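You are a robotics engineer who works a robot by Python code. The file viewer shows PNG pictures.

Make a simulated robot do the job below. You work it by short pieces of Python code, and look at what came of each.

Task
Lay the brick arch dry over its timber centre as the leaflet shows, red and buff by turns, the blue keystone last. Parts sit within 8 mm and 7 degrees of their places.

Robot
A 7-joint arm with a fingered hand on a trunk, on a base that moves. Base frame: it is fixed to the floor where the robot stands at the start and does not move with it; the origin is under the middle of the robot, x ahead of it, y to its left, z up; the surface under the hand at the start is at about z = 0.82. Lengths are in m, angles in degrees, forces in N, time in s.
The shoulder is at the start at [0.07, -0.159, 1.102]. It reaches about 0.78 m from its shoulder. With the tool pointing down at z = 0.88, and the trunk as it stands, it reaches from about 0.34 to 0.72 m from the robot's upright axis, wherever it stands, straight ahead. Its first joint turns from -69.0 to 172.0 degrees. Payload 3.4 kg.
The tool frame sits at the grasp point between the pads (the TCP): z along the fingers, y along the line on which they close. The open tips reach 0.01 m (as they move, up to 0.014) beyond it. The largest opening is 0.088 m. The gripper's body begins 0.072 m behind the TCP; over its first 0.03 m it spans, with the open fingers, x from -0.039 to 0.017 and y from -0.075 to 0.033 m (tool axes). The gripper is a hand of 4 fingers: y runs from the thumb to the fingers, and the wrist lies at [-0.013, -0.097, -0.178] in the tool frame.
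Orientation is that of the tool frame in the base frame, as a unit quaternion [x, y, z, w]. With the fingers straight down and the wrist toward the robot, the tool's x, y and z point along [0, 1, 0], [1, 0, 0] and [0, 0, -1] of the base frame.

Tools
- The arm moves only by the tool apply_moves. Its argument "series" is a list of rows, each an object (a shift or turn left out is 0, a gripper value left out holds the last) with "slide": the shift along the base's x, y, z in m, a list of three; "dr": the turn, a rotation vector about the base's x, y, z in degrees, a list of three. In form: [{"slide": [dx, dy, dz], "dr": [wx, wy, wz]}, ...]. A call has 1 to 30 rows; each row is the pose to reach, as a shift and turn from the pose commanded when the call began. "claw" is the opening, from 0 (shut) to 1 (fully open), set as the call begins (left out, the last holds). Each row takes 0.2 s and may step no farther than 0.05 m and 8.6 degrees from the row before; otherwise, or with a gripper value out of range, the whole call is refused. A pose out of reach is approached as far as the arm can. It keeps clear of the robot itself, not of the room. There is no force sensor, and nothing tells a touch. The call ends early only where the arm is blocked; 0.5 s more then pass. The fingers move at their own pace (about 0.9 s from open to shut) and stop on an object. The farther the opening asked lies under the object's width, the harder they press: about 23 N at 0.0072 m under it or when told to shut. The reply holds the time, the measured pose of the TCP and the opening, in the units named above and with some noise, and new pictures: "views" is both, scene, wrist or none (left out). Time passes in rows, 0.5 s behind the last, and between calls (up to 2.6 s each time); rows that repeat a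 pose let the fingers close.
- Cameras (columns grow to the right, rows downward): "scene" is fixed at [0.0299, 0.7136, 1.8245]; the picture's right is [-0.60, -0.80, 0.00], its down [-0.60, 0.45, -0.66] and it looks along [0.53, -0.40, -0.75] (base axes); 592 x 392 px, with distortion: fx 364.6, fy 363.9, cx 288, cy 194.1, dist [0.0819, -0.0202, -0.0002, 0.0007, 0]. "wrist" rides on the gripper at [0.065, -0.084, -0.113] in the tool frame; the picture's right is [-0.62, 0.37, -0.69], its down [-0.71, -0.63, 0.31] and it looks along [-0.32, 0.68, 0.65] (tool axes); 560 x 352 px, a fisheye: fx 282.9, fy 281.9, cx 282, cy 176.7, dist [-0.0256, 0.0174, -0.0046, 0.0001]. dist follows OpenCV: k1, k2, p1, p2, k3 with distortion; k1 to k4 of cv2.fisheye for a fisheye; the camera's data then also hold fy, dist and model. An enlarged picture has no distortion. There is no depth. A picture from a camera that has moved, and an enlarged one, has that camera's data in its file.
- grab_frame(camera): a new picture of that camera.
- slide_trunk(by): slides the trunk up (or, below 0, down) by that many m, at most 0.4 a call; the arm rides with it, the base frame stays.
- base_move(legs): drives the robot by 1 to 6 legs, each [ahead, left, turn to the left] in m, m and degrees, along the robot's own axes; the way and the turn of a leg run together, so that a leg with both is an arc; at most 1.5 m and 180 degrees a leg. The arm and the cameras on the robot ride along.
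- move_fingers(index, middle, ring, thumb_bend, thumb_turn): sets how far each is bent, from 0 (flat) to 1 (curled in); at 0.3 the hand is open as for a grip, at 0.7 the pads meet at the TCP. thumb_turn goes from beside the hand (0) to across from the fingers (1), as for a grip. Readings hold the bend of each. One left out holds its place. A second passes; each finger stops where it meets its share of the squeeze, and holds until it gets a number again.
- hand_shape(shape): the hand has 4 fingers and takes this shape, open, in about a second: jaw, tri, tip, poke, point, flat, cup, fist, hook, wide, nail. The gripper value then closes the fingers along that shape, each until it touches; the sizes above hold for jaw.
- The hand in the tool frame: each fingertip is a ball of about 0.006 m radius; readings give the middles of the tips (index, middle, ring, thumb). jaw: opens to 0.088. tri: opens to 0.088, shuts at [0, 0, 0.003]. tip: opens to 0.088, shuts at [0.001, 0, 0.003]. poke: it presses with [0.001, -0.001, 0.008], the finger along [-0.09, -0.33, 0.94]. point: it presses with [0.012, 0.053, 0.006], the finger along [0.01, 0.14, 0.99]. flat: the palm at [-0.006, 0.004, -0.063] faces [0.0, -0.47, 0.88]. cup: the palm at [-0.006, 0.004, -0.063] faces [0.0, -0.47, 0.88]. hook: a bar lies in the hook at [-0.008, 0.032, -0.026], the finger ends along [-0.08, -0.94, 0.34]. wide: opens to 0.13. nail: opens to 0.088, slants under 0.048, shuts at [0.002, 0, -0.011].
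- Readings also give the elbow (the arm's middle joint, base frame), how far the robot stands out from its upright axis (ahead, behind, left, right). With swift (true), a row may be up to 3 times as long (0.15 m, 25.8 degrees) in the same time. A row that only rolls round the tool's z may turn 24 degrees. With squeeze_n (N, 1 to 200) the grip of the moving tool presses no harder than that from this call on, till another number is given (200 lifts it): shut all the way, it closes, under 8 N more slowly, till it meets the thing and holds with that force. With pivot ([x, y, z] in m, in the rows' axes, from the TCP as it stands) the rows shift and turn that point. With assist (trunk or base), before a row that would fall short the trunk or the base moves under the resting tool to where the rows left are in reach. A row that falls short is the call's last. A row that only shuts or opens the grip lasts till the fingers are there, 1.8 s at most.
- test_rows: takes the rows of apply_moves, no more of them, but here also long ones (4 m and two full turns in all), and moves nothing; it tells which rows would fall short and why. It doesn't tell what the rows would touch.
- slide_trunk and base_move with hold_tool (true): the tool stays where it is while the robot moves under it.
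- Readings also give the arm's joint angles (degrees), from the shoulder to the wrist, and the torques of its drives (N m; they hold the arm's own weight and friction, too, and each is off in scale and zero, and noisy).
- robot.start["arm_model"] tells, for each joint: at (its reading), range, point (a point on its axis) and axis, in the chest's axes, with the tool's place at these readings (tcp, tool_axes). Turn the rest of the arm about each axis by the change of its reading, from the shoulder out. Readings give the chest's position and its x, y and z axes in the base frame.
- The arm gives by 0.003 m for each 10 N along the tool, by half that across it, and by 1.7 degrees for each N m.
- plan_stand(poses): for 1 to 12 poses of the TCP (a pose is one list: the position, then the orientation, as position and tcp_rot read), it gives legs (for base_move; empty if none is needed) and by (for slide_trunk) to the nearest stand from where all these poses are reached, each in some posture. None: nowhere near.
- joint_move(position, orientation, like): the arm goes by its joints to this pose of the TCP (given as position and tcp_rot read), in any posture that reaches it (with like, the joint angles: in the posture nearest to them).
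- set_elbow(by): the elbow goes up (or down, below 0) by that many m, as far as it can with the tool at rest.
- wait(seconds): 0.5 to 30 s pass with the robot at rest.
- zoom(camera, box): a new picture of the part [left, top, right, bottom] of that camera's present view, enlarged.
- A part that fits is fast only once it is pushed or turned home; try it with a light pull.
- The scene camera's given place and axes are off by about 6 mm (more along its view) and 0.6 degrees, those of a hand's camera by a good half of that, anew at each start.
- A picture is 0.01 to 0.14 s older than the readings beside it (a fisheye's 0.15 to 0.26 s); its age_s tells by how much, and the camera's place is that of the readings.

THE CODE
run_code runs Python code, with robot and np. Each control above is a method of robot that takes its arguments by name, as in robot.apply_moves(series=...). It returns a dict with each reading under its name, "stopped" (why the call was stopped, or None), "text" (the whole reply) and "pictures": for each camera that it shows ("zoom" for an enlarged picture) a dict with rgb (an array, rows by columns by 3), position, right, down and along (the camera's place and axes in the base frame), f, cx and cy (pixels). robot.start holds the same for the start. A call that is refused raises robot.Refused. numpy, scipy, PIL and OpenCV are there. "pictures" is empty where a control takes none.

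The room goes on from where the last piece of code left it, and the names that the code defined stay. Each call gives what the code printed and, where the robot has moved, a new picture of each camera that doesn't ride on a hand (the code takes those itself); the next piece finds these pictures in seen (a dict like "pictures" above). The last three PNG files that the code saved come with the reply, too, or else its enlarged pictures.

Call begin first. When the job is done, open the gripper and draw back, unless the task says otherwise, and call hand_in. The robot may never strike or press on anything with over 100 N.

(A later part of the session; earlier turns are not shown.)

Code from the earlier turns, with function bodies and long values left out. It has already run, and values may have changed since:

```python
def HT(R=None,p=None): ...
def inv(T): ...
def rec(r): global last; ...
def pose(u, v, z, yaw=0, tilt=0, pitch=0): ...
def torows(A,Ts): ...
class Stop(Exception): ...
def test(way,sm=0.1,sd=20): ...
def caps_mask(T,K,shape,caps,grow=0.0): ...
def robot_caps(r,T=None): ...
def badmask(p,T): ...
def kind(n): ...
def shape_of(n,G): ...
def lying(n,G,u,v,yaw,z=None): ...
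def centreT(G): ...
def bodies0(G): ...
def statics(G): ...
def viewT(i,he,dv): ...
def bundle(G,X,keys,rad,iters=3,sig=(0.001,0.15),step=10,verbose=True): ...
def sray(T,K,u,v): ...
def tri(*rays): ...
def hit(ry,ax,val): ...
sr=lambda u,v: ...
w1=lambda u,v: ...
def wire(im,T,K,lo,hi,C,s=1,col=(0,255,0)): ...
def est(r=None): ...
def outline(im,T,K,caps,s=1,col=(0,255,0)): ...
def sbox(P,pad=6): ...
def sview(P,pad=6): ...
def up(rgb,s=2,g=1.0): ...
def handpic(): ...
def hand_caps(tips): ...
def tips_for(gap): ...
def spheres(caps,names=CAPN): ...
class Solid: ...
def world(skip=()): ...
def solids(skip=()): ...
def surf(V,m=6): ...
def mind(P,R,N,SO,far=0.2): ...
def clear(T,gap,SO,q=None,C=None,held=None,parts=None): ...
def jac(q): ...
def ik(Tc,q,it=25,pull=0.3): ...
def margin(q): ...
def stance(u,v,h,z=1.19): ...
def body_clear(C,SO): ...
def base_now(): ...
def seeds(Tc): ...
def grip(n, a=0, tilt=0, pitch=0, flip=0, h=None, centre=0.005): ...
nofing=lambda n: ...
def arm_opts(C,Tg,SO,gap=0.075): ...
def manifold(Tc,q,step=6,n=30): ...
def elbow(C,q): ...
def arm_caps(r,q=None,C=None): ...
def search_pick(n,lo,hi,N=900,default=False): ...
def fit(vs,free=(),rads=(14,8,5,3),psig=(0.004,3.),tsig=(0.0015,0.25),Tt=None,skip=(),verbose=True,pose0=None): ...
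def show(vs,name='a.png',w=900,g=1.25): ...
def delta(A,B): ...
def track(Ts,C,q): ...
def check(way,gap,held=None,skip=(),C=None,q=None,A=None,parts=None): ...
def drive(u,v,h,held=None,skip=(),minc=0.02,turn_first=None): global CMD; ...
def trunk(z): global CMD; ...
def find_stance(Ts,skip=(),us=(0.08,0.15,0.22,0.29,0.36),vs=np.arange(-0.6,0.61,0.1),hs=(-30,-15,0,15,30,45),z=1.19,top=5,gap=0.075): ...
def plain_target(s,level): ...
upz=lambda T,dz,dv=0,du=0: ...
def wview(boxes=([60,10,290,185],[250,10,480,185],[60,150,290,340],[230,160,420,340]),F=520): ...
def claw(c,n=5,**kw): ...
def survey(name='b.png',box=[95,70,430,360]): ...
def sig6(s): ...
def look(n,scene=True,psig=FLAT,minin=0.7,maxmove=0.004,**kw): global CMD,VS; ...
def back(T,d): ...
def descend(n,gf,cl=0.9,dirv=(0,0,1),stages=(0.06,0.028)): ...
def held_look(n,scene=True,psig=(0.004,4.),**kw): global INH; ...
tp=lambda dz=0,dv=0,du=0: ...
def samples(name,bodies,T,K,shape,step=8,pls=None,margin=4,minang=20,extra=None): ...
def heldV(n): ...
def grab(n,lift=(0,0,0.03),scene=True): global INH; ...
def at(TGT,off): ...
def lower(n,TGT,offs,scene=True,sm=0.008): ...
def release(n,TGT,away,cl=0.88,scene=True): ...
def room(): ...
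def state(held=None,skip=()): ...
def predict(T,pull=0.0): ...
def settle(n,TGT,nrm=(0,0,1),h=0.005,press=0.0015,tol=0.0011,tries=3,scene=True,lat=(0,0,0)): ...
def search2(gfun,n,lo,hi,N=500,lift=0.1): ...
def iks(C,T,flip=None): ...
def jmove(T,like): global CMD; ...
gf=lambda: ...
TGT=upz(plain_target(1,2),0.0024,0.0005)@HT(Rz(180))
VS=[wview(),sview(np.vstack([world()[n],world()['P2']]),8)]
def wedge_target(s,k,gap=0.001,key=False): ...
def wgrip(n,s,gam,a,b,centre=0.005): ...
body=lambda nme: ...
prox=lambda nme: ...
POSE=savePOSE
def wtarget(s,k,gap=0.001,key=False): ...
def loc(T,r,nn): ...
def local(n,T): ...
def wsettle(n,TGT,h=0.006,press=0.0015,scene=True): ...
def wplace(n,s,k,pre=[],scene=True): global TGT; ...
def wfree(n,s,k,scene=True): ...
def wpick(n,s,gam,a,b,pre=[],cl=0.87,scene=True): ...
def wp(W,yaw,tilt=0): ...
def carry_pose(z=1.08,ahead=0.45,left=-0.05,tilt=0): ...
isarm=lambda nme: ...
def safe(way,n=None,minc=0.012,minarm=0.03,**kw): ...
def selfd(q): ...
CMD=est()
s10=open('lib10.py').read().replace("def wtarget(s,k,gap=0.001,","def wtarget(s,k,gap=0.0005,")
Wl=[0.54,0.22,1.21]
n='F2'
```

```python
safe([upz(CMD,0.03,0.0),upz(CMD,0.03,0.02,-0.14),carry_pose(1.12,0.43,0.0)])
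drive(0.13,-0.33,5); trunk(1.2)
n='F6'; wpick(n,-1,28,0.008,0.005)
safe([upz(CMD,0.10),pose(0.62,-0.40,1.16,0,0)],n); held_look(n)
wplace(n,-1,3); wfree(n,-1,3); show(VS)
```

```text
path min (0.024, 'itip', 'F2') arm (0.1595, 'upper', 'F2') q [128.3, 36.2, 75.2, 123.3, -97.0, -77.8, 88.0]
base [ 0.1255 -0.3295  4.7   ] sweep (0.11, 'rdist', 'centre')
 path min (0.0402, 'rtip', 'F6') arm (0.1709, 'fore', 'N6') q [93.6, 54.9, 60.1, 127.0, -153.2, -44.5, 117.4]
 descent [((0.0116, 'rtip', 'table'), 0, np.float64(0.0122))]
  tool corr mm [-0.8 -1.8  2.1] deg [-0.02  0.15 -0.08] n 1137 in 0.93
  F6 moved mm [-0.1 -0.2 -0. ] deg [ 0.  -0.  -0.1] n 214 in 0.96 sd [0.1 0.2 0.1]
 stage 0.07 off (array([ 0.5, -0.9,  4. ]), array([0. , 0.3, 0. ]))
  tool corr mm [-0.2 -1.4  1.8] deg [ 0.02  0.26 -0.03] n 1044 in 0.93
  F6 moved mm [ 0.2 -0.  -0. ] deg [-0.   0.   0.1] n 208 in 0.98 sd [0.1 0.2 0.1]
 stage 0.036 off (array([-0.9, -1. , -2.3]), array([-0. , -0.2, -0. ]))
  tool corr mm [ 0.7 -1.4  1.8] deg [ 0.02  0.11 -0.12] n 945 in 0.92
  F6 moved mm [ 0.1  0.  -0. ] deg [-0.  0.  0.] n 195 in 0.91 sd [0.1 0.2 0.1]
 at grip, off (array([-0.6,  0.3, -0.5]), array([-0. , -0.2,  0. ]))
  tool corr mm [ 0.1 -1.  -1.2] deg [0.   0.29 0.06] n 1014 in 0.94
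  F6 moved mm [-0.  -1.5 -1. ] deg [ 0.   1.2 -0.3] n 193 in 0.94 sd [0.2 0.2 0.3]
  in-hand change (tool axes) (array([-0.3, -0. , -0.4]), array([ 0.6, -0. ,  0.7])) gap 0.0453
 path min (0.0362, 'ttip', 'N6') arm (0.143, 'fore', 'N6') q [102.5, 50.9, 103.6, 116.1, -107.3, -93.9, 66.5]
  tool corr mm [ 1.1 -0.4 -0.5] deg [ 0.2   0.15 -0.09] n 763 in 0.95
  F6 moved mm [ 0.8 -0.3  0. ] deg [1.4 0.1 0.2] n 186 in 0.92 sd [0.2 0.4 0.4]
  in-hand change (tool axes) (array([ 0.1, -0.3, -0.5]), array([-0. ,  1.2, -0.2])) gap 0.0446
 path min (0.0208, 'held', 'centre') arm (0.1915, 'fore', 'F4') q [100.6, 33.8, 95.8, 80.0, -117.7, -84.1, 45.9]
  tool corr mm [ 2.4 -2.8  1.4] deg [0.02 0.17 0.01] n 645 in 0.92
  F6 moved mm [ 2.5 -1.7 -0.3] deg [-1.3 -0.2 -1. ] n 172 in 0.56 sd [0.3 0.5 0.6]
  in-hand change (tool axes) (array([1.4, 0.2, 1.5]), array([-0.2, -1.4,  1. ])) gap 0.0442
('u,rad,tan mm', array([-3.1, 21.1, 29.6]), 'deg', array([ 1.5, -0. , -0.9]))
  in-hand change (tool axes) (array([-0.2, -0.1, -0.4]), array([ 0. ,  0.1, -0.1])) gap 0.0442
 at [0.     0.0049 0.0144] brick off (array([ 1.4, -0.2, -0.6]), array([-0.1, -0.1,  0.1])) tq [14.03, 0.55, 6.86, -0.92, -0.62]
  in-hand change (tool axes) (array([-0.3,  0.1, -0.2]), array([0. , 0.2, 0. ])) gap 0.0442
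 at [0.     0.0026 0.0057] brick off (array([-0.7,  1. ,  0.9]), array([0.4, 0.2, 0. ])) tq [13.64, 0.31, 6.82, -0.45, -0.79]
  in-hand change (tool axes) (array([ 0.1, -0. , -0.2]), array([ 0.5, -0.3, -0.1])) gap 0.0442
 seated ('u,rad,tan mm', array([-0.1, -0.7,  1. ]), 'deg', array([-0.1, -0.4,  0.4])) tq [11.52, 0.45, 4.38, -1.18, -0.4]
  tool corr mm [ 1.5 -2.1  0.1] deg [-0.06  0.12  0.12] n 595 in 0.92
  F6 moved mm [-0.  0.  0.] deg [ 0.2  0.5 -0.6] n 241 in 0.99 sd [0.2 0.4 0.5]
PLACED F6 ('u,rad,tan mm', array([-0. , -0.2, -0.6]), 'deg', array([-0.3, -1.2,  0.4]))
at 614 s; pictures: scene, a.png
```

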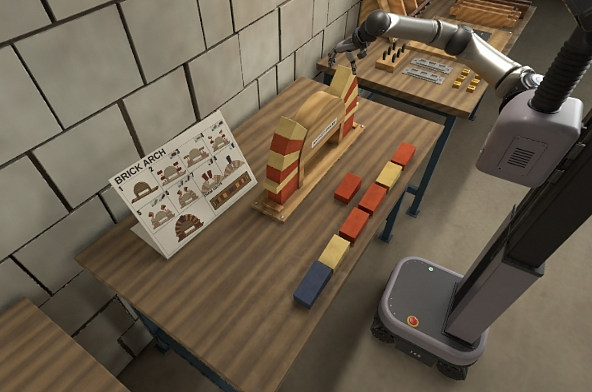

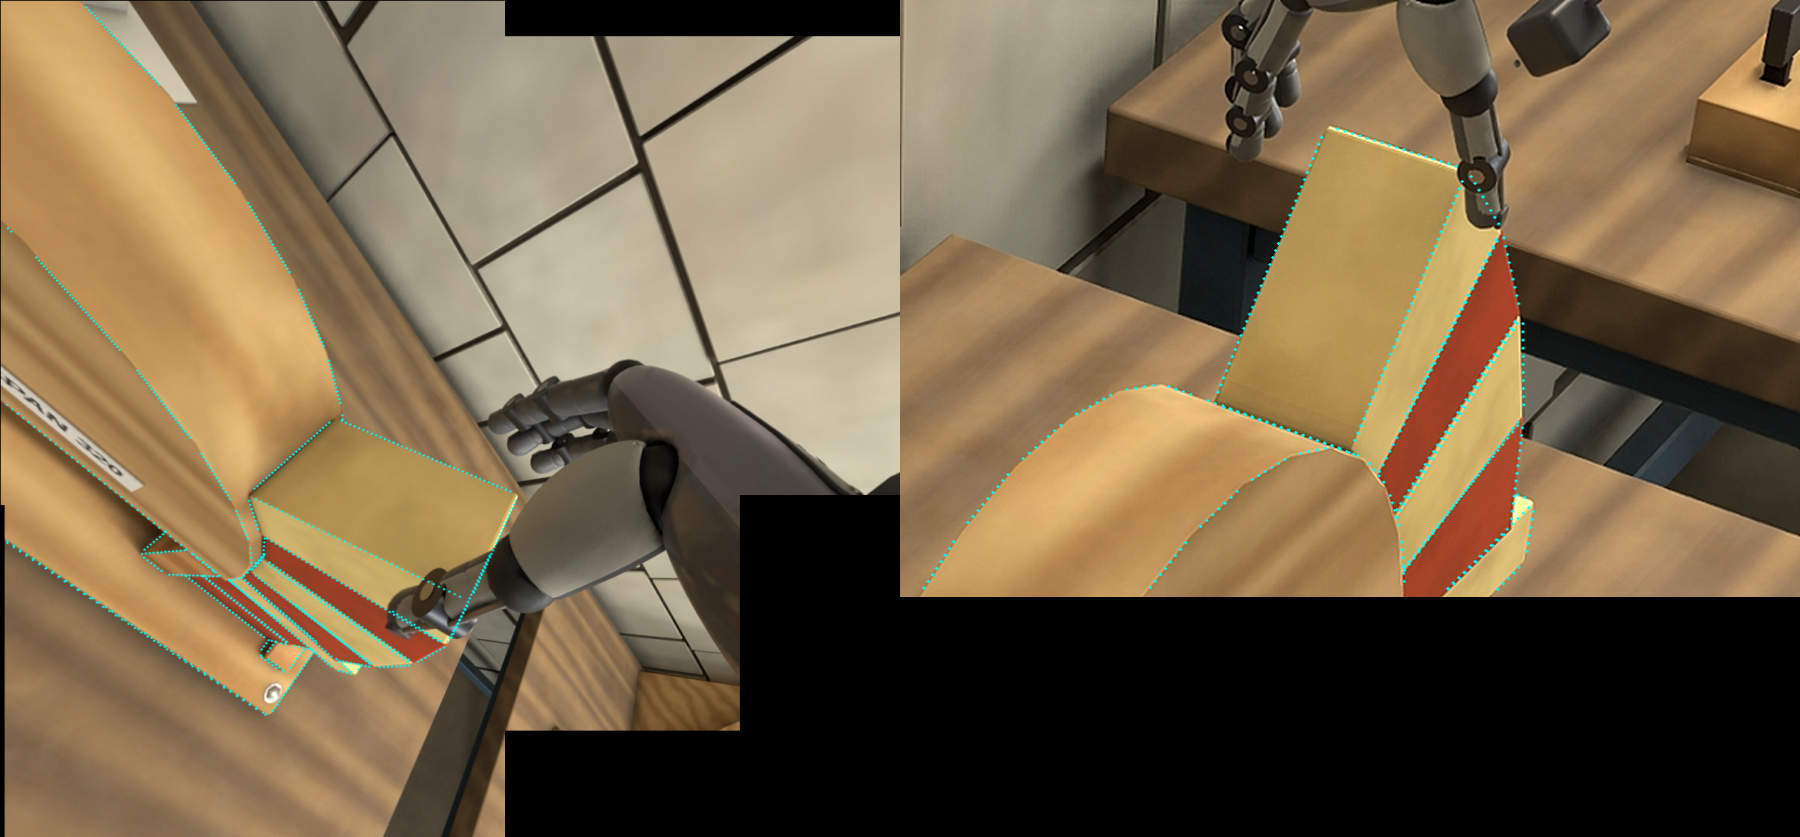

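```python
REST=[('F5',-1,4,32,0.010,0.006),('N4',1,4,35,0.010,0.005),('N3',1,5,40,0.013,0.006),('N6',-1,5,38,0.013,0.006),('N7',-1,6,42,0.016,0.006),('N5',1,6,48,0.018,0.006),('N2',-1,7,45,0.026,0.008)]
savePOSE=dict(POSE)
for nn,s,kk,gam,a,b in REST:
    g=wgrip(nn,s,gam,a,b); inh=inv(g)@POSE[nn]; Tt=wedge_target(s,kk,key=(nn=='N2')); Tp=Tt@inv(inh)
    for FLIP in ((True,False) if s<0 else (True,)):
        print(nn,FLIP,'pick ',*find_stance([g,upz(g,0.12)],[nn],top=2,us=(0.0,0.08,0.15,0.22),hs=(-15,0,15,30,45),z=1.2))
        print(nn,FLIP,'place',*find_stance([Tp,HT(None,Tt[:3,1]*0.09)@Tp],[nn],top=2,us=(0.08,0.15,0.22,0.29),hs=(-15,0,15,30),z=1.2))
    POSE[nn]=Tt
POSE=savePOSE; FLIP=True
```

```text
F5 True pick  (49.2, (0.08, 0.2, -15), [[77, 49, 66, 51, -14, -41, -45], [93, 59, 68, 67, -35, -44, -23]]) (np.float64(47.7), (0.08, 0.2, 0), [[81, 71, 57, 62, -4, -38, -53], [97, 84, 66, 76, -40, -45, -22]])
F5 True place (42.9, (0.15, -0.1, -15), [[109, 28, 80, 69, -104, -68, 25], [113, 27, 84, 55, -98, -72, 9]]) (42.4, (0.22, -0.0, -15), [[111, 49, 80, 84, -103, -67, 18], [116, 47, 84, 68, -97, -73, 2]])
F5 False pick  (49.2, (0.08, -0.6, 45), [[82, 26, 63, 78, 30, 51, -34], [95, 33, 67, 91, 43, 60, -44]]) (48.3, (0.0, -0.6, 45), [[79, 25, 67, 60, 38, 38, -49], [93, 33, 69, 74, 49, 49, -58]])
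F5 False place (29.7, (0.22, -0.3, -15), [[113, 13, 83, 88, 73, 83, -124], [118, 20, 87, 84, 78, 85, -135]]) (28.8, (0.15, -0.3, 0), [[110, 26, 81, 81, 70, 82, -130], [116, 31, 85, 76, 74, 86, -141]])
N4 True pick  (39.5, (0.22, -0.4, 30), [[80, 16, 64, 87, -41, -33, -129], [94, 22, 70, 99, -42, -38, -115]]) (35.7, (0.22, -0.3, 15), [[81, 16, 62, 96, -44, -36, -133], [96, 21, 69, 108, -42, -41, -120]])
N4 True place (48.5, (0.22, 0.1, -15), [[111, 45, 80, 90, -85, -58, 37], [117, 36, 86, 85, -83, -66, 42]]) (47.6, (0.15, 0.2, -15), [[106, 34, 80, 52, -69, -60, 6], [112, 28, 84, 50, -72, -67, 13]])
N3 True pick  (34.8, (0.22, -0.3, 30), [[78, 13, 66, 81, -36, -32, -137], [92, 18, 71, 94, -39, -35, -121]]) (33.5, (0.22, -0.4, 45), [[77, 14, 69, 66, -30, -34, -138], [91, 20, 72, 80, -37, -37, -121]])
N3 True place (49.4, (0.22, -0.0, -15), [[113, 40, 82, 91, -82, -56, 45], [119, 32, 88, 82, -77, -66, 46]]) (47.1, (0.22, 0.1, -15), [[112, 48, 81, 83, -73, -58, 26], [118, 41, 87, 76, -72, -68, 30]])
N6 True pick  (np.float64(56.9), (0.08, 0.1, -15), [[79, 64, 58, 62, -3, -47, -57], [95, 76, 65, 77, -29, -51, -31]]) (np.float64(54.3), (0.15, 0.1, -15), [[83, 77, 54, 76, -6, -44, -60], [96, 91, 67, 89, -36, -53, -30]])
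N6 True place (41.0, (0.22, 0.1, -15), [[112, 50, 81, 76, -105, -68, 7], [117, 43, 85, 57, -99, -74, -8]]) (36.4, (0.15, -0.1, -15), [[110, 21, 82, 69, -109, -75, 28], [116, 19, 85, 55, -103, -79, 14]])
N6 False pick  (36.7, (0.0, -0.4, -15), [[79, 14, 62, 93, 14, 28, -47], [95, 18, 67, 106, 38, 33, -60]]) (36.6, (0.0, -0.5, 0), [[80, 14, 61, 94, 12, 39, -35], [95, 19, 67, 107, 33, 44, -46]])
N6 False place (25.7, (0.22, -0.2, -15), [[114, 20, 84, 89, 71, 86, -132], [120, 22, 88, 81, 76, 89, -145]]) (22.7, (0.29, -0.1, -15), [[116, 44, 84, 111, 71, 86, -136], [122, 45, 90, 100, 77, 91, -149]])
N7 True pick  (53.9, (0.15, -0.0, -15), [[77, 71, 55, 58, 2, -58, -64], [95, 86, 65, 75, -26, -61, -38]]) (np.float64(53.2), (0.0, -0.1, 0), [[79, 72, 55, 64, 8, -43, -59], [95, 86, 65, 79, -28, -46, -26]])
N7 True place (35.4, (0.15, -0.0, -15), [[111, 24, 82, 67, -114, -76, 20], [117, 19, 86, 51, -108, -80, 6]]) (34.8, (0.15, 0.1, 0), [[113, 56, 81, 75, -117, -74, 9], [119, 49, 86, 58, -114, -80, -4]])
N7 False pick  (31.7, (0.0, -0.6, 0), [[80, 22, 59, 99, 2, 35, -27], [95, 28, 65, 112, 26, 40, -41]]) (np.float64(31.4), (0.0, -0.5, -15), [[78, 22, 62, 95, 7, 21, -44], [94, 27, 66, 109, 35, 26, -59]])
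N7 False place (19.6, (0.22, -0.1, -15), [[114, 24, 84, 90, 66, 89, -140], [121, 23, 89, 80, 72, 93, -152]]) (19.0, (0.15, -0.2, 0), [[112, 21, 83, 76, 63, 93, -139], [119, 19, 86, 65, 67, 96, -151]])
N5 True pick  (15.8, (0.22, -0.4, -15), [[71, -5, 66, 83, -40, -49, -156], [90, -2, 70, 97, -29, -47, -149]]) (15.7, (0.22, -0.4, 15), [[77, 30, 61, 105, -37, -30, -156], [94, 35, 65, 119, -35, -33, -141]])
N5 True place (49.5, (0.22, -0.1, -15), [[114, 35, 84, 91, -81, -55, 53], [120, 28, 89, 80, -74, -65, 50]]) (47.7, (0.15, -0.2, 0), [[113, 33, 83, 82, -88, -58, 61], [119, 25, 87, 68, -82, -67, 55]])
N2 True pick  (57.9, (0.08, 0.6, -15), [[77, 62, 59, 60, 2, -51, -57], [94, 75, 64, 77, -22, -53, -32]]) (48.1, (0.08, 0.6, 0), [[80, 82, 50, 66, 11, -53, -65], [95, 99, 66, 81, -27, -56, -31]])
N2 True place (36.0, (0.15, 0.2, 0), [[113, 57, 82, 70, -123, -73, 1], [120, 47, 87, 54, -120, -79, -11]]) (30.9, (0.08, 0.1, 15), [[114, 60, 82, 67, -129, -80, 6], [120, 50, 87, 51, -128, -84, -6]])
N2 False pick  (40.9, (0.0, -0.2, 45), [[81, 33, 59, 89, 10, 51, -10], [95, 41, 64, 103, 26, 56, -25]]) (37.1, (0.0, -0.3, 45), [[76, 14, 67, 61, 20, 43, -22], [90, 21, 69, 77, 34, 52, -32]])
N2 False place (16.5, (0.22, -0.1, -15), [[116, 12, 84, 84, 64, 97, -141], [125, 8, 87, 71, 70, 99, -153]]) (14.5, (0.29, -0.0, -15), [[119, 37, 84, 109, 64, 98, -142], [128, 33, 88, 97, 71, 100, -153]])
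at 614 s; pictures: none, as the robot has not moved
```

```python
safe([upz(CMD,0.03,0.01),upz(CMD,0.03,0.02,-0.14),carry_pose(1.12,0.45,-0.1)])
drive(0.10,0.15,-15)
n='F5'; wpick(n,-1,32,0.010,0.006,pre=[pose(0.56,-0.17,1.04,0,10)]); state(skip=[n]); print(last['fingertips'])
safe([upz(CMD,0.10),pose(0.54,-0.15,1.15,0,0)],n); held_look(n); show(VS)
```

```text
path min (0.023, 'rtip', 'F6') arm (0.1741, 'fore', 'F6') q [103.1, 56.1, 97.2, 127.6, -108.3, -87.9, 71.0]
base [  0.096    0.1475 -15.    ] sweep (0.0933, 'rprox', 'F6')
 path min (0.0395, 'rtip', 'F5') arm (0.169, 'fore', 'N5') q [72.9, 64.3, 91.6, 82.4, -58.2, -38.5, -7.3]
 descent [((0.0117, 'rtip', 'table'), 63, np.float64(0.0))]
  tool corr mm [-0.8  0.2  1.2] deg [ 0.02  0.01 -0.04] n 812 in 0.91
  F5 moved mm [-0.2 -0.3 -0. ] deg [ 0.  -0.  -0.1] n 224 in 0.91 sd [0.1 0.2 0.1]
 stage 0.07 off (array([-0.9,  1.3,  1.3]), array([-0.1, -0.1,  0.2]))
  tool corr mm [-0.2  0.3  1.9] deg [ 0.02 -0.23 -0.05] n 765 in 0.89
  F5 moved mm [ 0.1  0.  -0. ] deg [ 0.   0.  -0.1] n 228 in 0.89 sd [0.1 0.2 0.1]
 stage 0.036 off (array([-0. ,  0.4,  0.6]), array([-0.1,  0. , -0.2]))
  tool corr mm [-0.1  0.4  0.6] deg [-0.03  0.11 -0.  ] n 651 in 0.90
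  F5 moved mm [ 0.1  0.1 -0. ] deg [-0.  0. -0.] n 213 in 0.89 sd [0.1 0.2 0.1]
 at grip, off (array([ 1. , -0.5, -1. ]), array([-0.2,  0.5, -0.1]))
  tool corr mm [ 0.4 -0.5 -0.9] deg [-0.1  -0.05 -0.1 ] n 744 in 0.93
  F5 moved mm [ 1.  -0.6 -1.8] deg [ 0.3  0.8 -0.6] n 199 in 0.93 sd [0.2 0.2 0.3]
  in-hand change (tool axes) (array([-0.5,  0.5,  0.7]), array([0.5, 0.4, 0.8])) gap 0.0455
  tcp [ 0.5804 -0.1969  0.881 ] elbow [ 0.2083 -0.2868  1.1293] chest z 1.191 arm (0.1275, 'fore', 'N6') hand (0.076, 'flange', 'N5') q [67.4, 60.9, 91.9, 77.5, -55.2, -35.4, -13.1]
[[0.0044, 0.0312, 0.003], [-0.009, 0.0315, 0.0025], [-0.0239, 0.0323, -0.0003], [0.0005, -0.0312, 0.0027]]
 path min (0.0397, 'held', 'N5') arm (0.1444, 'fore', 'N5') q [110.1, 64.6, 92.4, 110.4, -94.3, -74.4, 33.2]
  tool corr mm [ 0.1  0.5 -0.5] deg [ 0.1   0.04 -0.05] n 1046 in 0.89
  F5 moved mm [ 0.2  0.1 -0. ] deg [-0.  -0.1  0. ] n 179 in 0.97 sd [0.2 0.3 0.4]
  in-hand change (tool axes) (array([-0.4,  0.1, -0.5]), array([-0.1, -0.1, -0.1])) gap 0.045
at 638 s; pictures: scene, a.png
```

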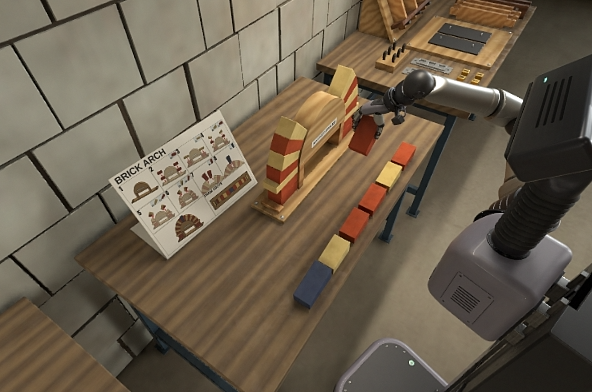

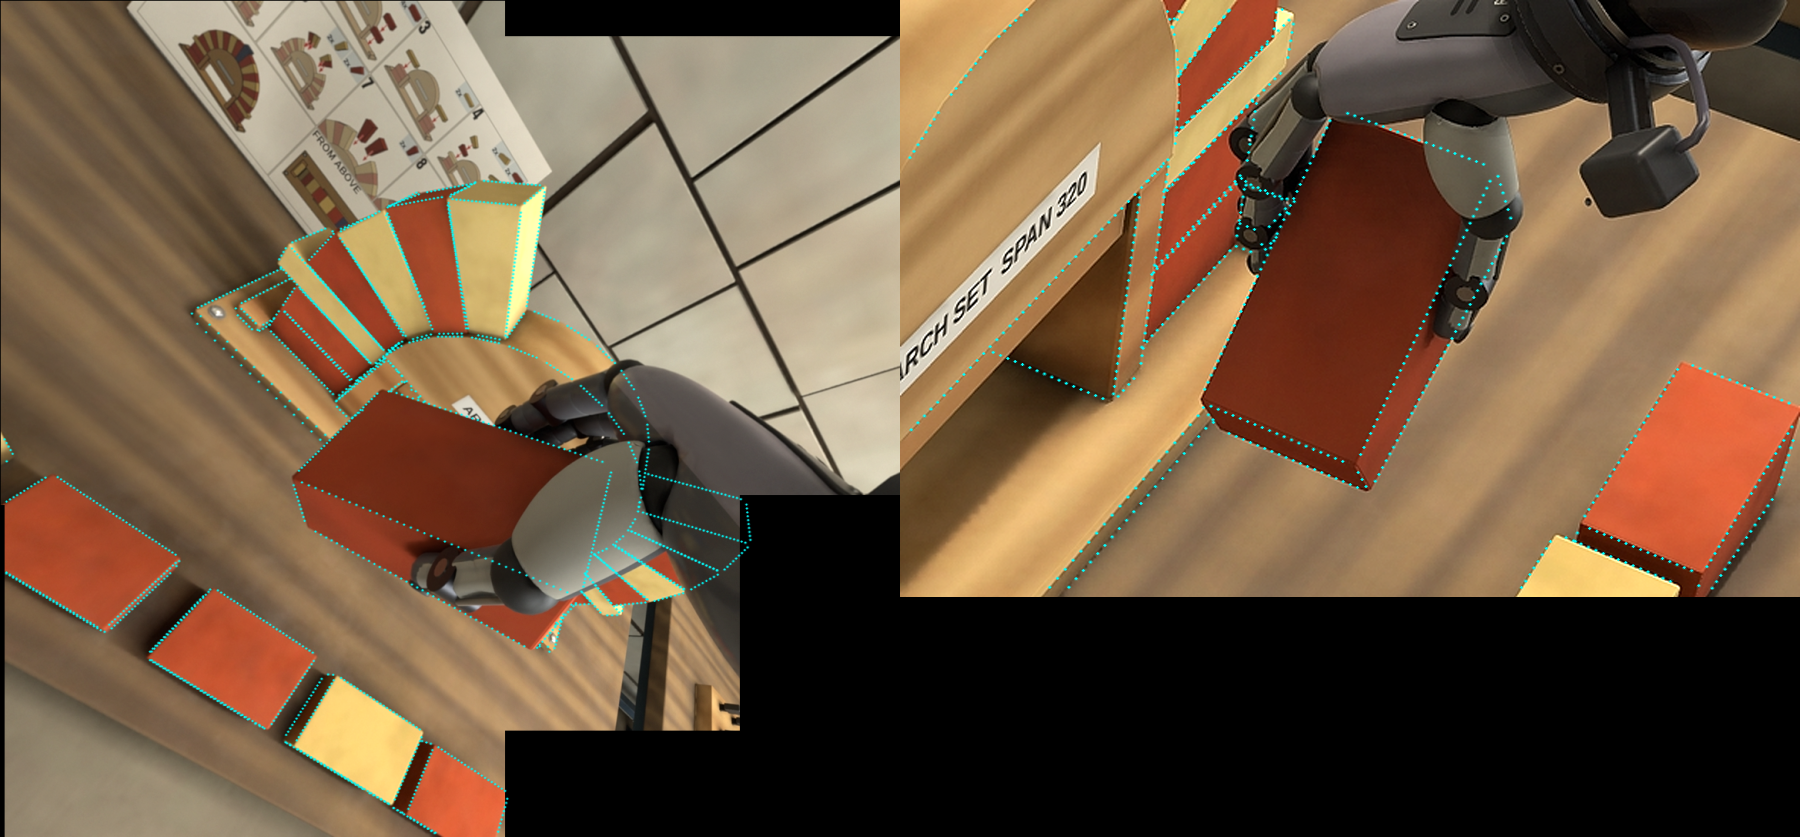

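```python
lib12=r'''
def wplace(n,s,k,pre=[],scene=True,offs=((0.075,0.04),(0.02,0.025),(0.006,0.013))):
    global TGT
    TGT=wtarget(s,k)
    way=pre+[at(TGT,loc(TGT,*offs[0])+[-0.12,0,0]),at(TGT,loc(TGT,*offs[0]))]
    tx=test(way+[at(TGT,loc(TGT,-0.005,-0.01))])['text']
    if not tx.startswith('every'): print(tx); raise Stop('reach')
    safe(way,n,minc=0.015); held_look(n,scene); print(local(n,TGT))
    safe([at(TGT,loc(TGT,*offs[1]))],n,minc=0.008,sm=0.015)
    held_look(n,scene,psig=(0.001,1.)); print(local(n,TGT))
    lower(n,TGT,[loc(TGT,*offs[2])],scene)
    wsettle(n,TGT,scene=scene)
'''
open('lib12.py','w').write(lib12); exec(lib12)
drive(0.17,-0.1,-15,heldV(n),[n])
wplace(n,-1,4); wfree(n,-1,4); show(VS)
```

```text
base [  0.1719  -0.0933 -15.    ] sweep (0.0754, 'rprox', 'F6')
 path min (0.0481, 'held', 'F6') arm (0.2, '', '') q [114.9, 28.4, 88.4, 65.1, -101.4, -79.0, 16.6]
  tool corr mm [ 3.1 -1.1  0.2] deg [0.03 0.29 0.07] n 641 in 0.91
  F5 moved mm [ 3.  -0.6 -0.8] deg [-2.8 -0.6  0.3] n 178 in 0.84 sd [0.3 0.6 0.4]
  in-hand change (tool axes) (array([ 0.7, -0.1,  0.8]), array([-0.9, -2.8,  0. ])) gap 0.0446
('u,rad,tan mm', array([-1.6, 71. , 39.7]), 'deg', array([ 2.8,  0.6, -0.2]))
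 path min (0.0209, 'held', 'centre') arm (0.1881, 'fore', 'F6') q [110.0, 31.1, 88.6, 72.7, -103.8, -76.2, 23.8]
  tool corr mm [ 2.2 -2.3  1.4] deg [-0.12  0.14  0.06] n 637 in 0.92
  F5 moved mm [ 2.4 -2.1  0.3] deg [-0.4  0.2 -0.6] n 178 in 0.90 sd [0.3 0.6 0.5]
  in-hand change (tool axes) (array([0.4, 0.2, 1. ]), array([ 0.3, -0.2,  0.6])) gap 0.0446
('u,rad,tan mm', array([-0.4, 23.2, 25.3]), 'deg', array([ 0.5, -0.4, -0.5]))
  in-hand change (tool axes) (array([ 0.2, -0.1, -0.4]), array([0.1, 0.1, 0.2])) gap 0.0443
 at [0.     0.007  0.0125] brick off (array([-1. , -0.6,  0.8]), array([ 0.3,  0.4, -0.3])) tq [14.03, -0.09, 6.19, -1.4, -0.56]
  in-hand change (tool axes) (array([ 1.1, -0.1, -0.1]), array([-0.2,  0.5,  0.9])) gap 0.0444
 at [0.     0.0038 0.005 ] brick off (array([ 0.1,  1.7, -1.7]), array([ 0.6, -0.3, -1. ])) tq [14.04, 0.11, 6.25, -1.17, -0.61]
  in-hand change (tool axes) (array([ 0. , -0.5, -0. ]), array([-0. ,  0.2,  0.4])) gap 0.0443
 at [0.     0.0038 0.005 ] brick off (array([-0.6,  0.9, -1.8]), array([ 0.4, -0.6, -0.6])) tq [14.73, -0.97, 6.13, -1.6, -0.47]
  in-hand change (tool axes) (array([ 0.2, -1.3, -0.6]), array([0.7, 0.2, 0.8])) gap 0.0443
 at [0.     0.0038 0.005 ] brick off (array([-2.1, -0.2,  2.5]), array([-0. ,  0.9, -0.5])) tq [14.09, -0.87, 6.88, -1.67, -0.55]
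  in-hand change (tool axes) (array([-1.3,  1.5,  0.2]), array([-0. , -0.9, -2. ])) gap 0.0443
 seated ('u,rad,tan mm', array([-0.8,  1.8, -0.1]), 'deg', array([1. , 0.5, 2.1])) tq [13.07, 0.5, 5.04, -2.57, -0.74]
  tool corr mm [ 1.  -1.5  0.5] deg [0.02 0.16 0.17] n 592 in 0.94
  F5 moved mm [ 0.1 -0.2 -2.6] deg [ 1.   0.6 -0.8] n 235 in 0.94 sd [0.3 0.5 0.5]
PLACED F5 ('u,rad,tan mm', array([-0.9,  0.2, -2.3]), 'deg', array([ 0. , -0.5,  2.1]))
at 653 s; pictures: scene, a.png
```

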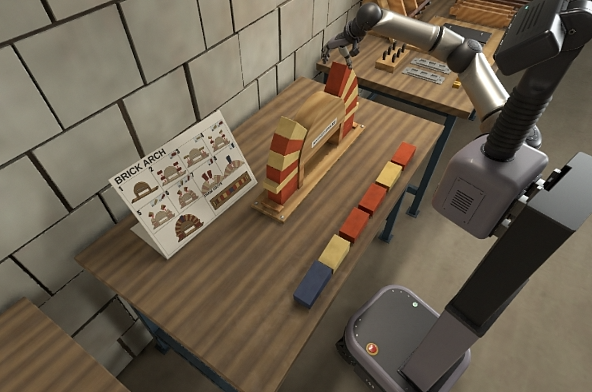

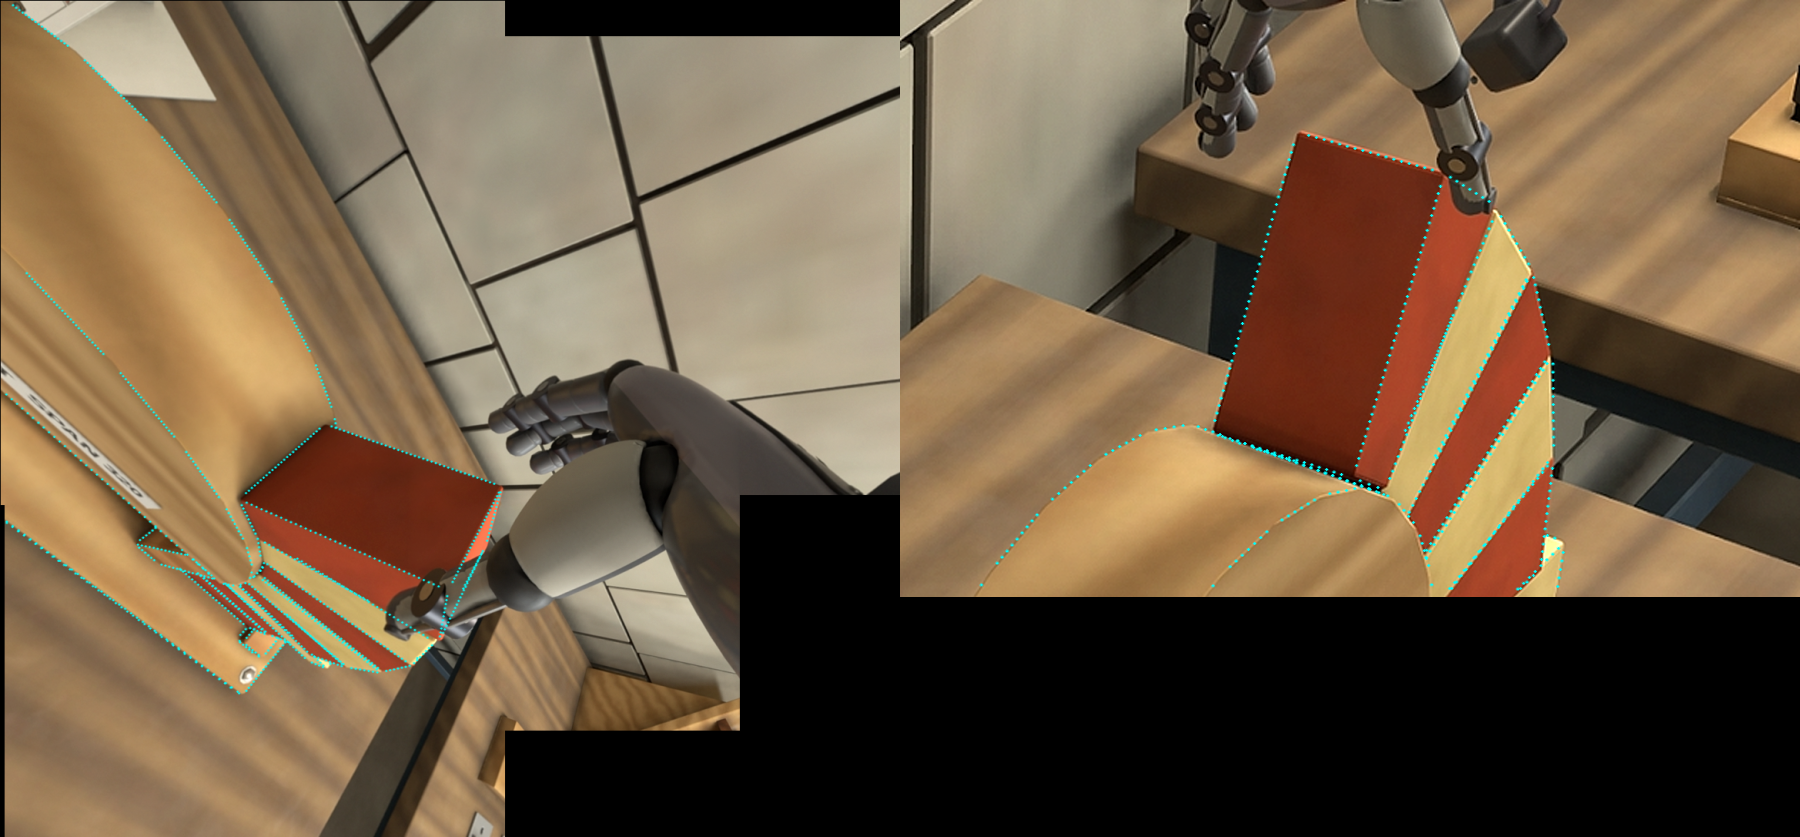

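```python
safe([upz(CMD,0.03,0.01),upz(CMD,0.03,0.02,-0.14),carry_pose(1.12,0.43,-0.02)])
drive(0.17,-0.36,28)
Wl=[0.50,-0.10,1.21]
n='N4'; wpick(n,1,35,0.010,0.005,pre=[wp(Wl,y,t_) for y,t_ in ((55,0),(100,-20),(145,-35))]); state(skip=[n]); print(last['fingertips']); show(VS)
```

```text
path min (0.0264, 'rtip', 'F5') arm (0.1804, 'fore', 'F5') q [113.4, 39.5, 89.8, 125.3, -104.0, -89.2, 86.6]
base [ 0.1714 -0.3635 28.4   ] sweep (0.0766, 'rprox', 'F5')
 path min (0.043, 'itip', 'N4') arm (0.0937, 'upper', 'F6') q [72.7, 29.8, 91.4, 96.4, -63.1, -54.5, -112.3]
 descent [((0.0137, 'itip', 'table'), 42, np.float64(0.0))]
  tool corr mm [-0.4 -3.2  0.7] deg [-0.11  0.04  0.11] n 251 in 0.99
  N4 moved mm [-0.3  0.5  0. ] deg [-0.   0.   0.1] n 296 in 0.99 sd [0.1 0.2 0.1]
 stage 0.07 off (array([-3.3, -2.6,  1. ]), array([ 0.1,  0.1, -0.1]))
  tool corr mm [-1.8 -3.2  1.2] deg [-0.19  0.14  0.19] n 265 in 0.97
  N4 moved mm [ 0.  -0.1 -0. ] deg [-0.  0. -0.] n 267 in 0.99 sd [0.1 0.2 0.1]
 stage 0.036 off (array([-0.2,  0.6, -0.4]), array([0.1, 0.1, 0. ]))
  tool corr mm [-0.8 -2.8 -0.5] deg [-0.07  0.01  0.14] n 221 in 0.99
  N4 moved mm [-0.   0.1  0. ] deg [0.  0.  0.1] n 230 in 0.93 sd [0.1 0.3 0.1]
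 at grip, off (array([1.4, 0.8, 0.6]), array([-0.3, -0.1, -0.1]))
  tool corr mm [-1.5 -2.5 -0.9] deg [-0.11  0.03  0.15] n 274 in 0.98
  N4 moved mm [-1.7 -3.2 -0.9] deg [ 0.5  3.  -0.6] n 239 in 0.95 sd [0.1 0.2 0.2]
  in-hand change (tool axes) (array([ 0.6,  0.2, -0.4]), array([-2. , -0.6,  2.3])) gap 0.0466
  tcp [ 0.4884 -0.0662  0.8741] elbow [ 0.5714 -0.4467  1.0855] chest z 1.185 arm (0.1052, 'fore', 'centre') hand (0.07, 'palm', 'N5') q [67.6, 27.3, 90.6, 90.1, -65.0, -53.9, -117.6]
[[0.0051, 0.0341, 0.0038], [-0.0086, 0.033, 0.0029], [-0.0234, 0.0334, 0.0001], [0.0014, -0.0281, 0.0028]]
at 679 s; pictures: scene, a.png
```

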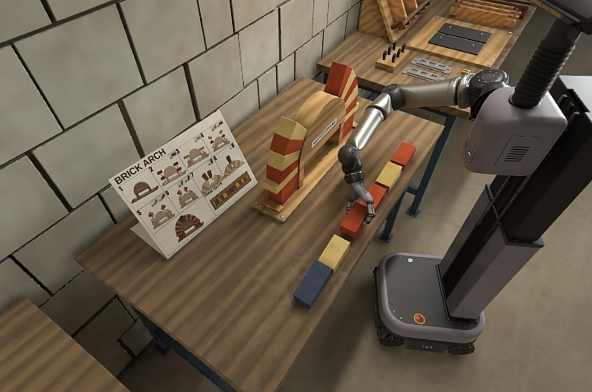

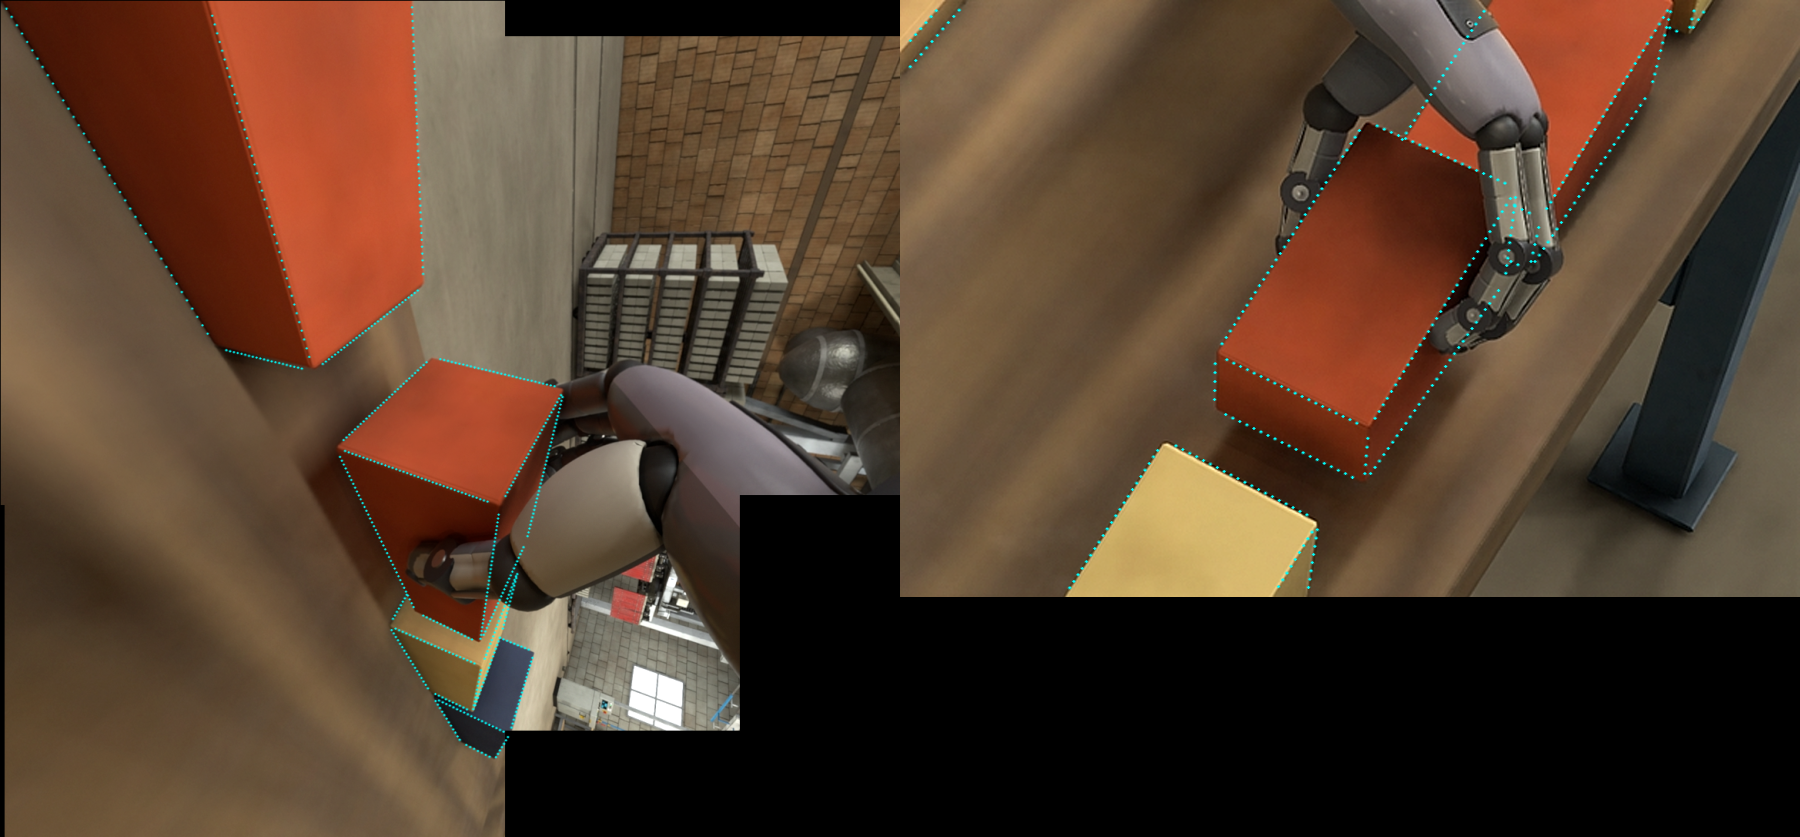

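```python
safe([upz(CMD,0.09,0.0,-0.02)]+[wp(Wl,y,t_) for y,t_ in ((145,-35),(100,-22),(55,-10))]+[carry_pose(1.15,0.44,-0.05)],n); held_look(n)
drive(0.17,-0.02,-5,heldV(n),[n])
wplace(n,1,4); wfree(n,1,4); show(VS)
```

```text
path min (0.0305, 'held', 'N5') arm (0.0921, 'upper', 'F6') q [121.1, 45.5, 86.9, 122.7, -97.8, -86.4, 77.5]
  tool corr mm [-1.  -0.7  0.4] deg [0.16 0.04 0.09] n 981 in 0.91
  N4 moved mm [ 0.1 -1.4 -0.9] deg [-0.7 -0.2  1.5] n 226 in 0.99 sd [0.2 0.3 0.3]
  in-hand change (tool axes) (array([-1.2,  0.6,  1.3]), array([ 0.2, -0.9, -1.4])) gap 0.0461
base [ 0.1686 -0.0208 -5.9   ] sweep (0.0733, 'rprox', 'F2')
 path min (0.0486, 'held', 'F2') arm (0.2, '', '') q [114.9, 30.1, 91.8, 73.1, -85.7, -73.9, 44.5]
  tool corr mm [ 2.6 -0.7  1.7] deg [0.07 0.3  0.05] n 672 in 0.88
  N4 moved mm [ 2.8 -1.   1.2] deg [-0.3  0.2  0.3] n 243 in 0.82 sd [0.2 0.3 0.3]
  in-hand change (tool axes) (array([-0.4,  0.3,  0.3]), array([-0. , -0.3, -0.2])) gap 0.0463
('u,rad,tan mm', array([ 2.6, 73.5, 42.9]), 'deg', array([-0.2,  0.2, -0.1]))
 path min (0.0209, 'held', 'centre') arm (0.1954, 'fore', 'F2') q [110.3, 35.9, 89.8, 81.8, -89.4, -68.6, 47.3]
  tool corr mm [ 2.8 -1.8 -0.3] deg [ 0.14  0.16 -0.05] n 741 in 0.93
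  N4 moved mm [ 2.7 -1.7 -0.4] deg [-0.1  0.2 -0.4] n 252 in 0.92 sd [0.2 0.2 0.2]
  in-hand change (tool axes) (array([0. , 0. , 0.2]), array([-0. , -0.2,  0.3])) gap 0.0463
('u,rad,tan mm', array([ 1. , 20.4, 22.1]), 'deg', array([-0.4, -0.3, -0.3]))
  in-hand change (tool axes) (array([ 0. , -0.1, -0. ]), array([-0.1, -0. ,  0.2])) gap 0.0463
 at [-0.     -0.007   0.0125] brick off (array([-0.6,  0.6,  0.1]), array([-0.1, -0.3, -0.1])) tq [13.74, 0.1, 6.88, -1.43, -0.2]
  in-hand change (tool axes) (array([0. , 0.1, 0.1]), array([0. , 0.1, 0. ])) gap 0.0463
 at [-0.     -0.0038  0.005 ] brick off (array([-0.3,  0.1,  0.3]), array([ 0.1, -0.1, -0.2])) tq [13.52, -0.81, 7.26, -1.9, -0.04]
  in-hand change (tool axes) (array([-0.1,  0.1, -0.1]), array([ 0.1, -0.2, -0.1])) gap 0.0463
 seated ('u,rad,tan mm', array([ 0.6, -0.2, -0.4]), 'deg', array([ 0.3,  0.2, -0.2])) tq [13.46, -0.05, 6.83, -1.57, -0.19]
  tool corr mm [ 1.2  0.4 -1.2] deg [ 0.07  0.12 -0.01] n 689 in 0.90
  N4 moved mm [-0.7 -0.9 -1.8] deg [-0.5 -0.1 -0.1] n 221 in 1.00 sd [0.2 0.3 0.3]
PLACED N4 ('u,rad,tan mm', array([-0. , -1.7, -2.1]), 'deg', array([-0.2,  0. , -0.2]))
at 704 s; pictures: scene, a.png
```

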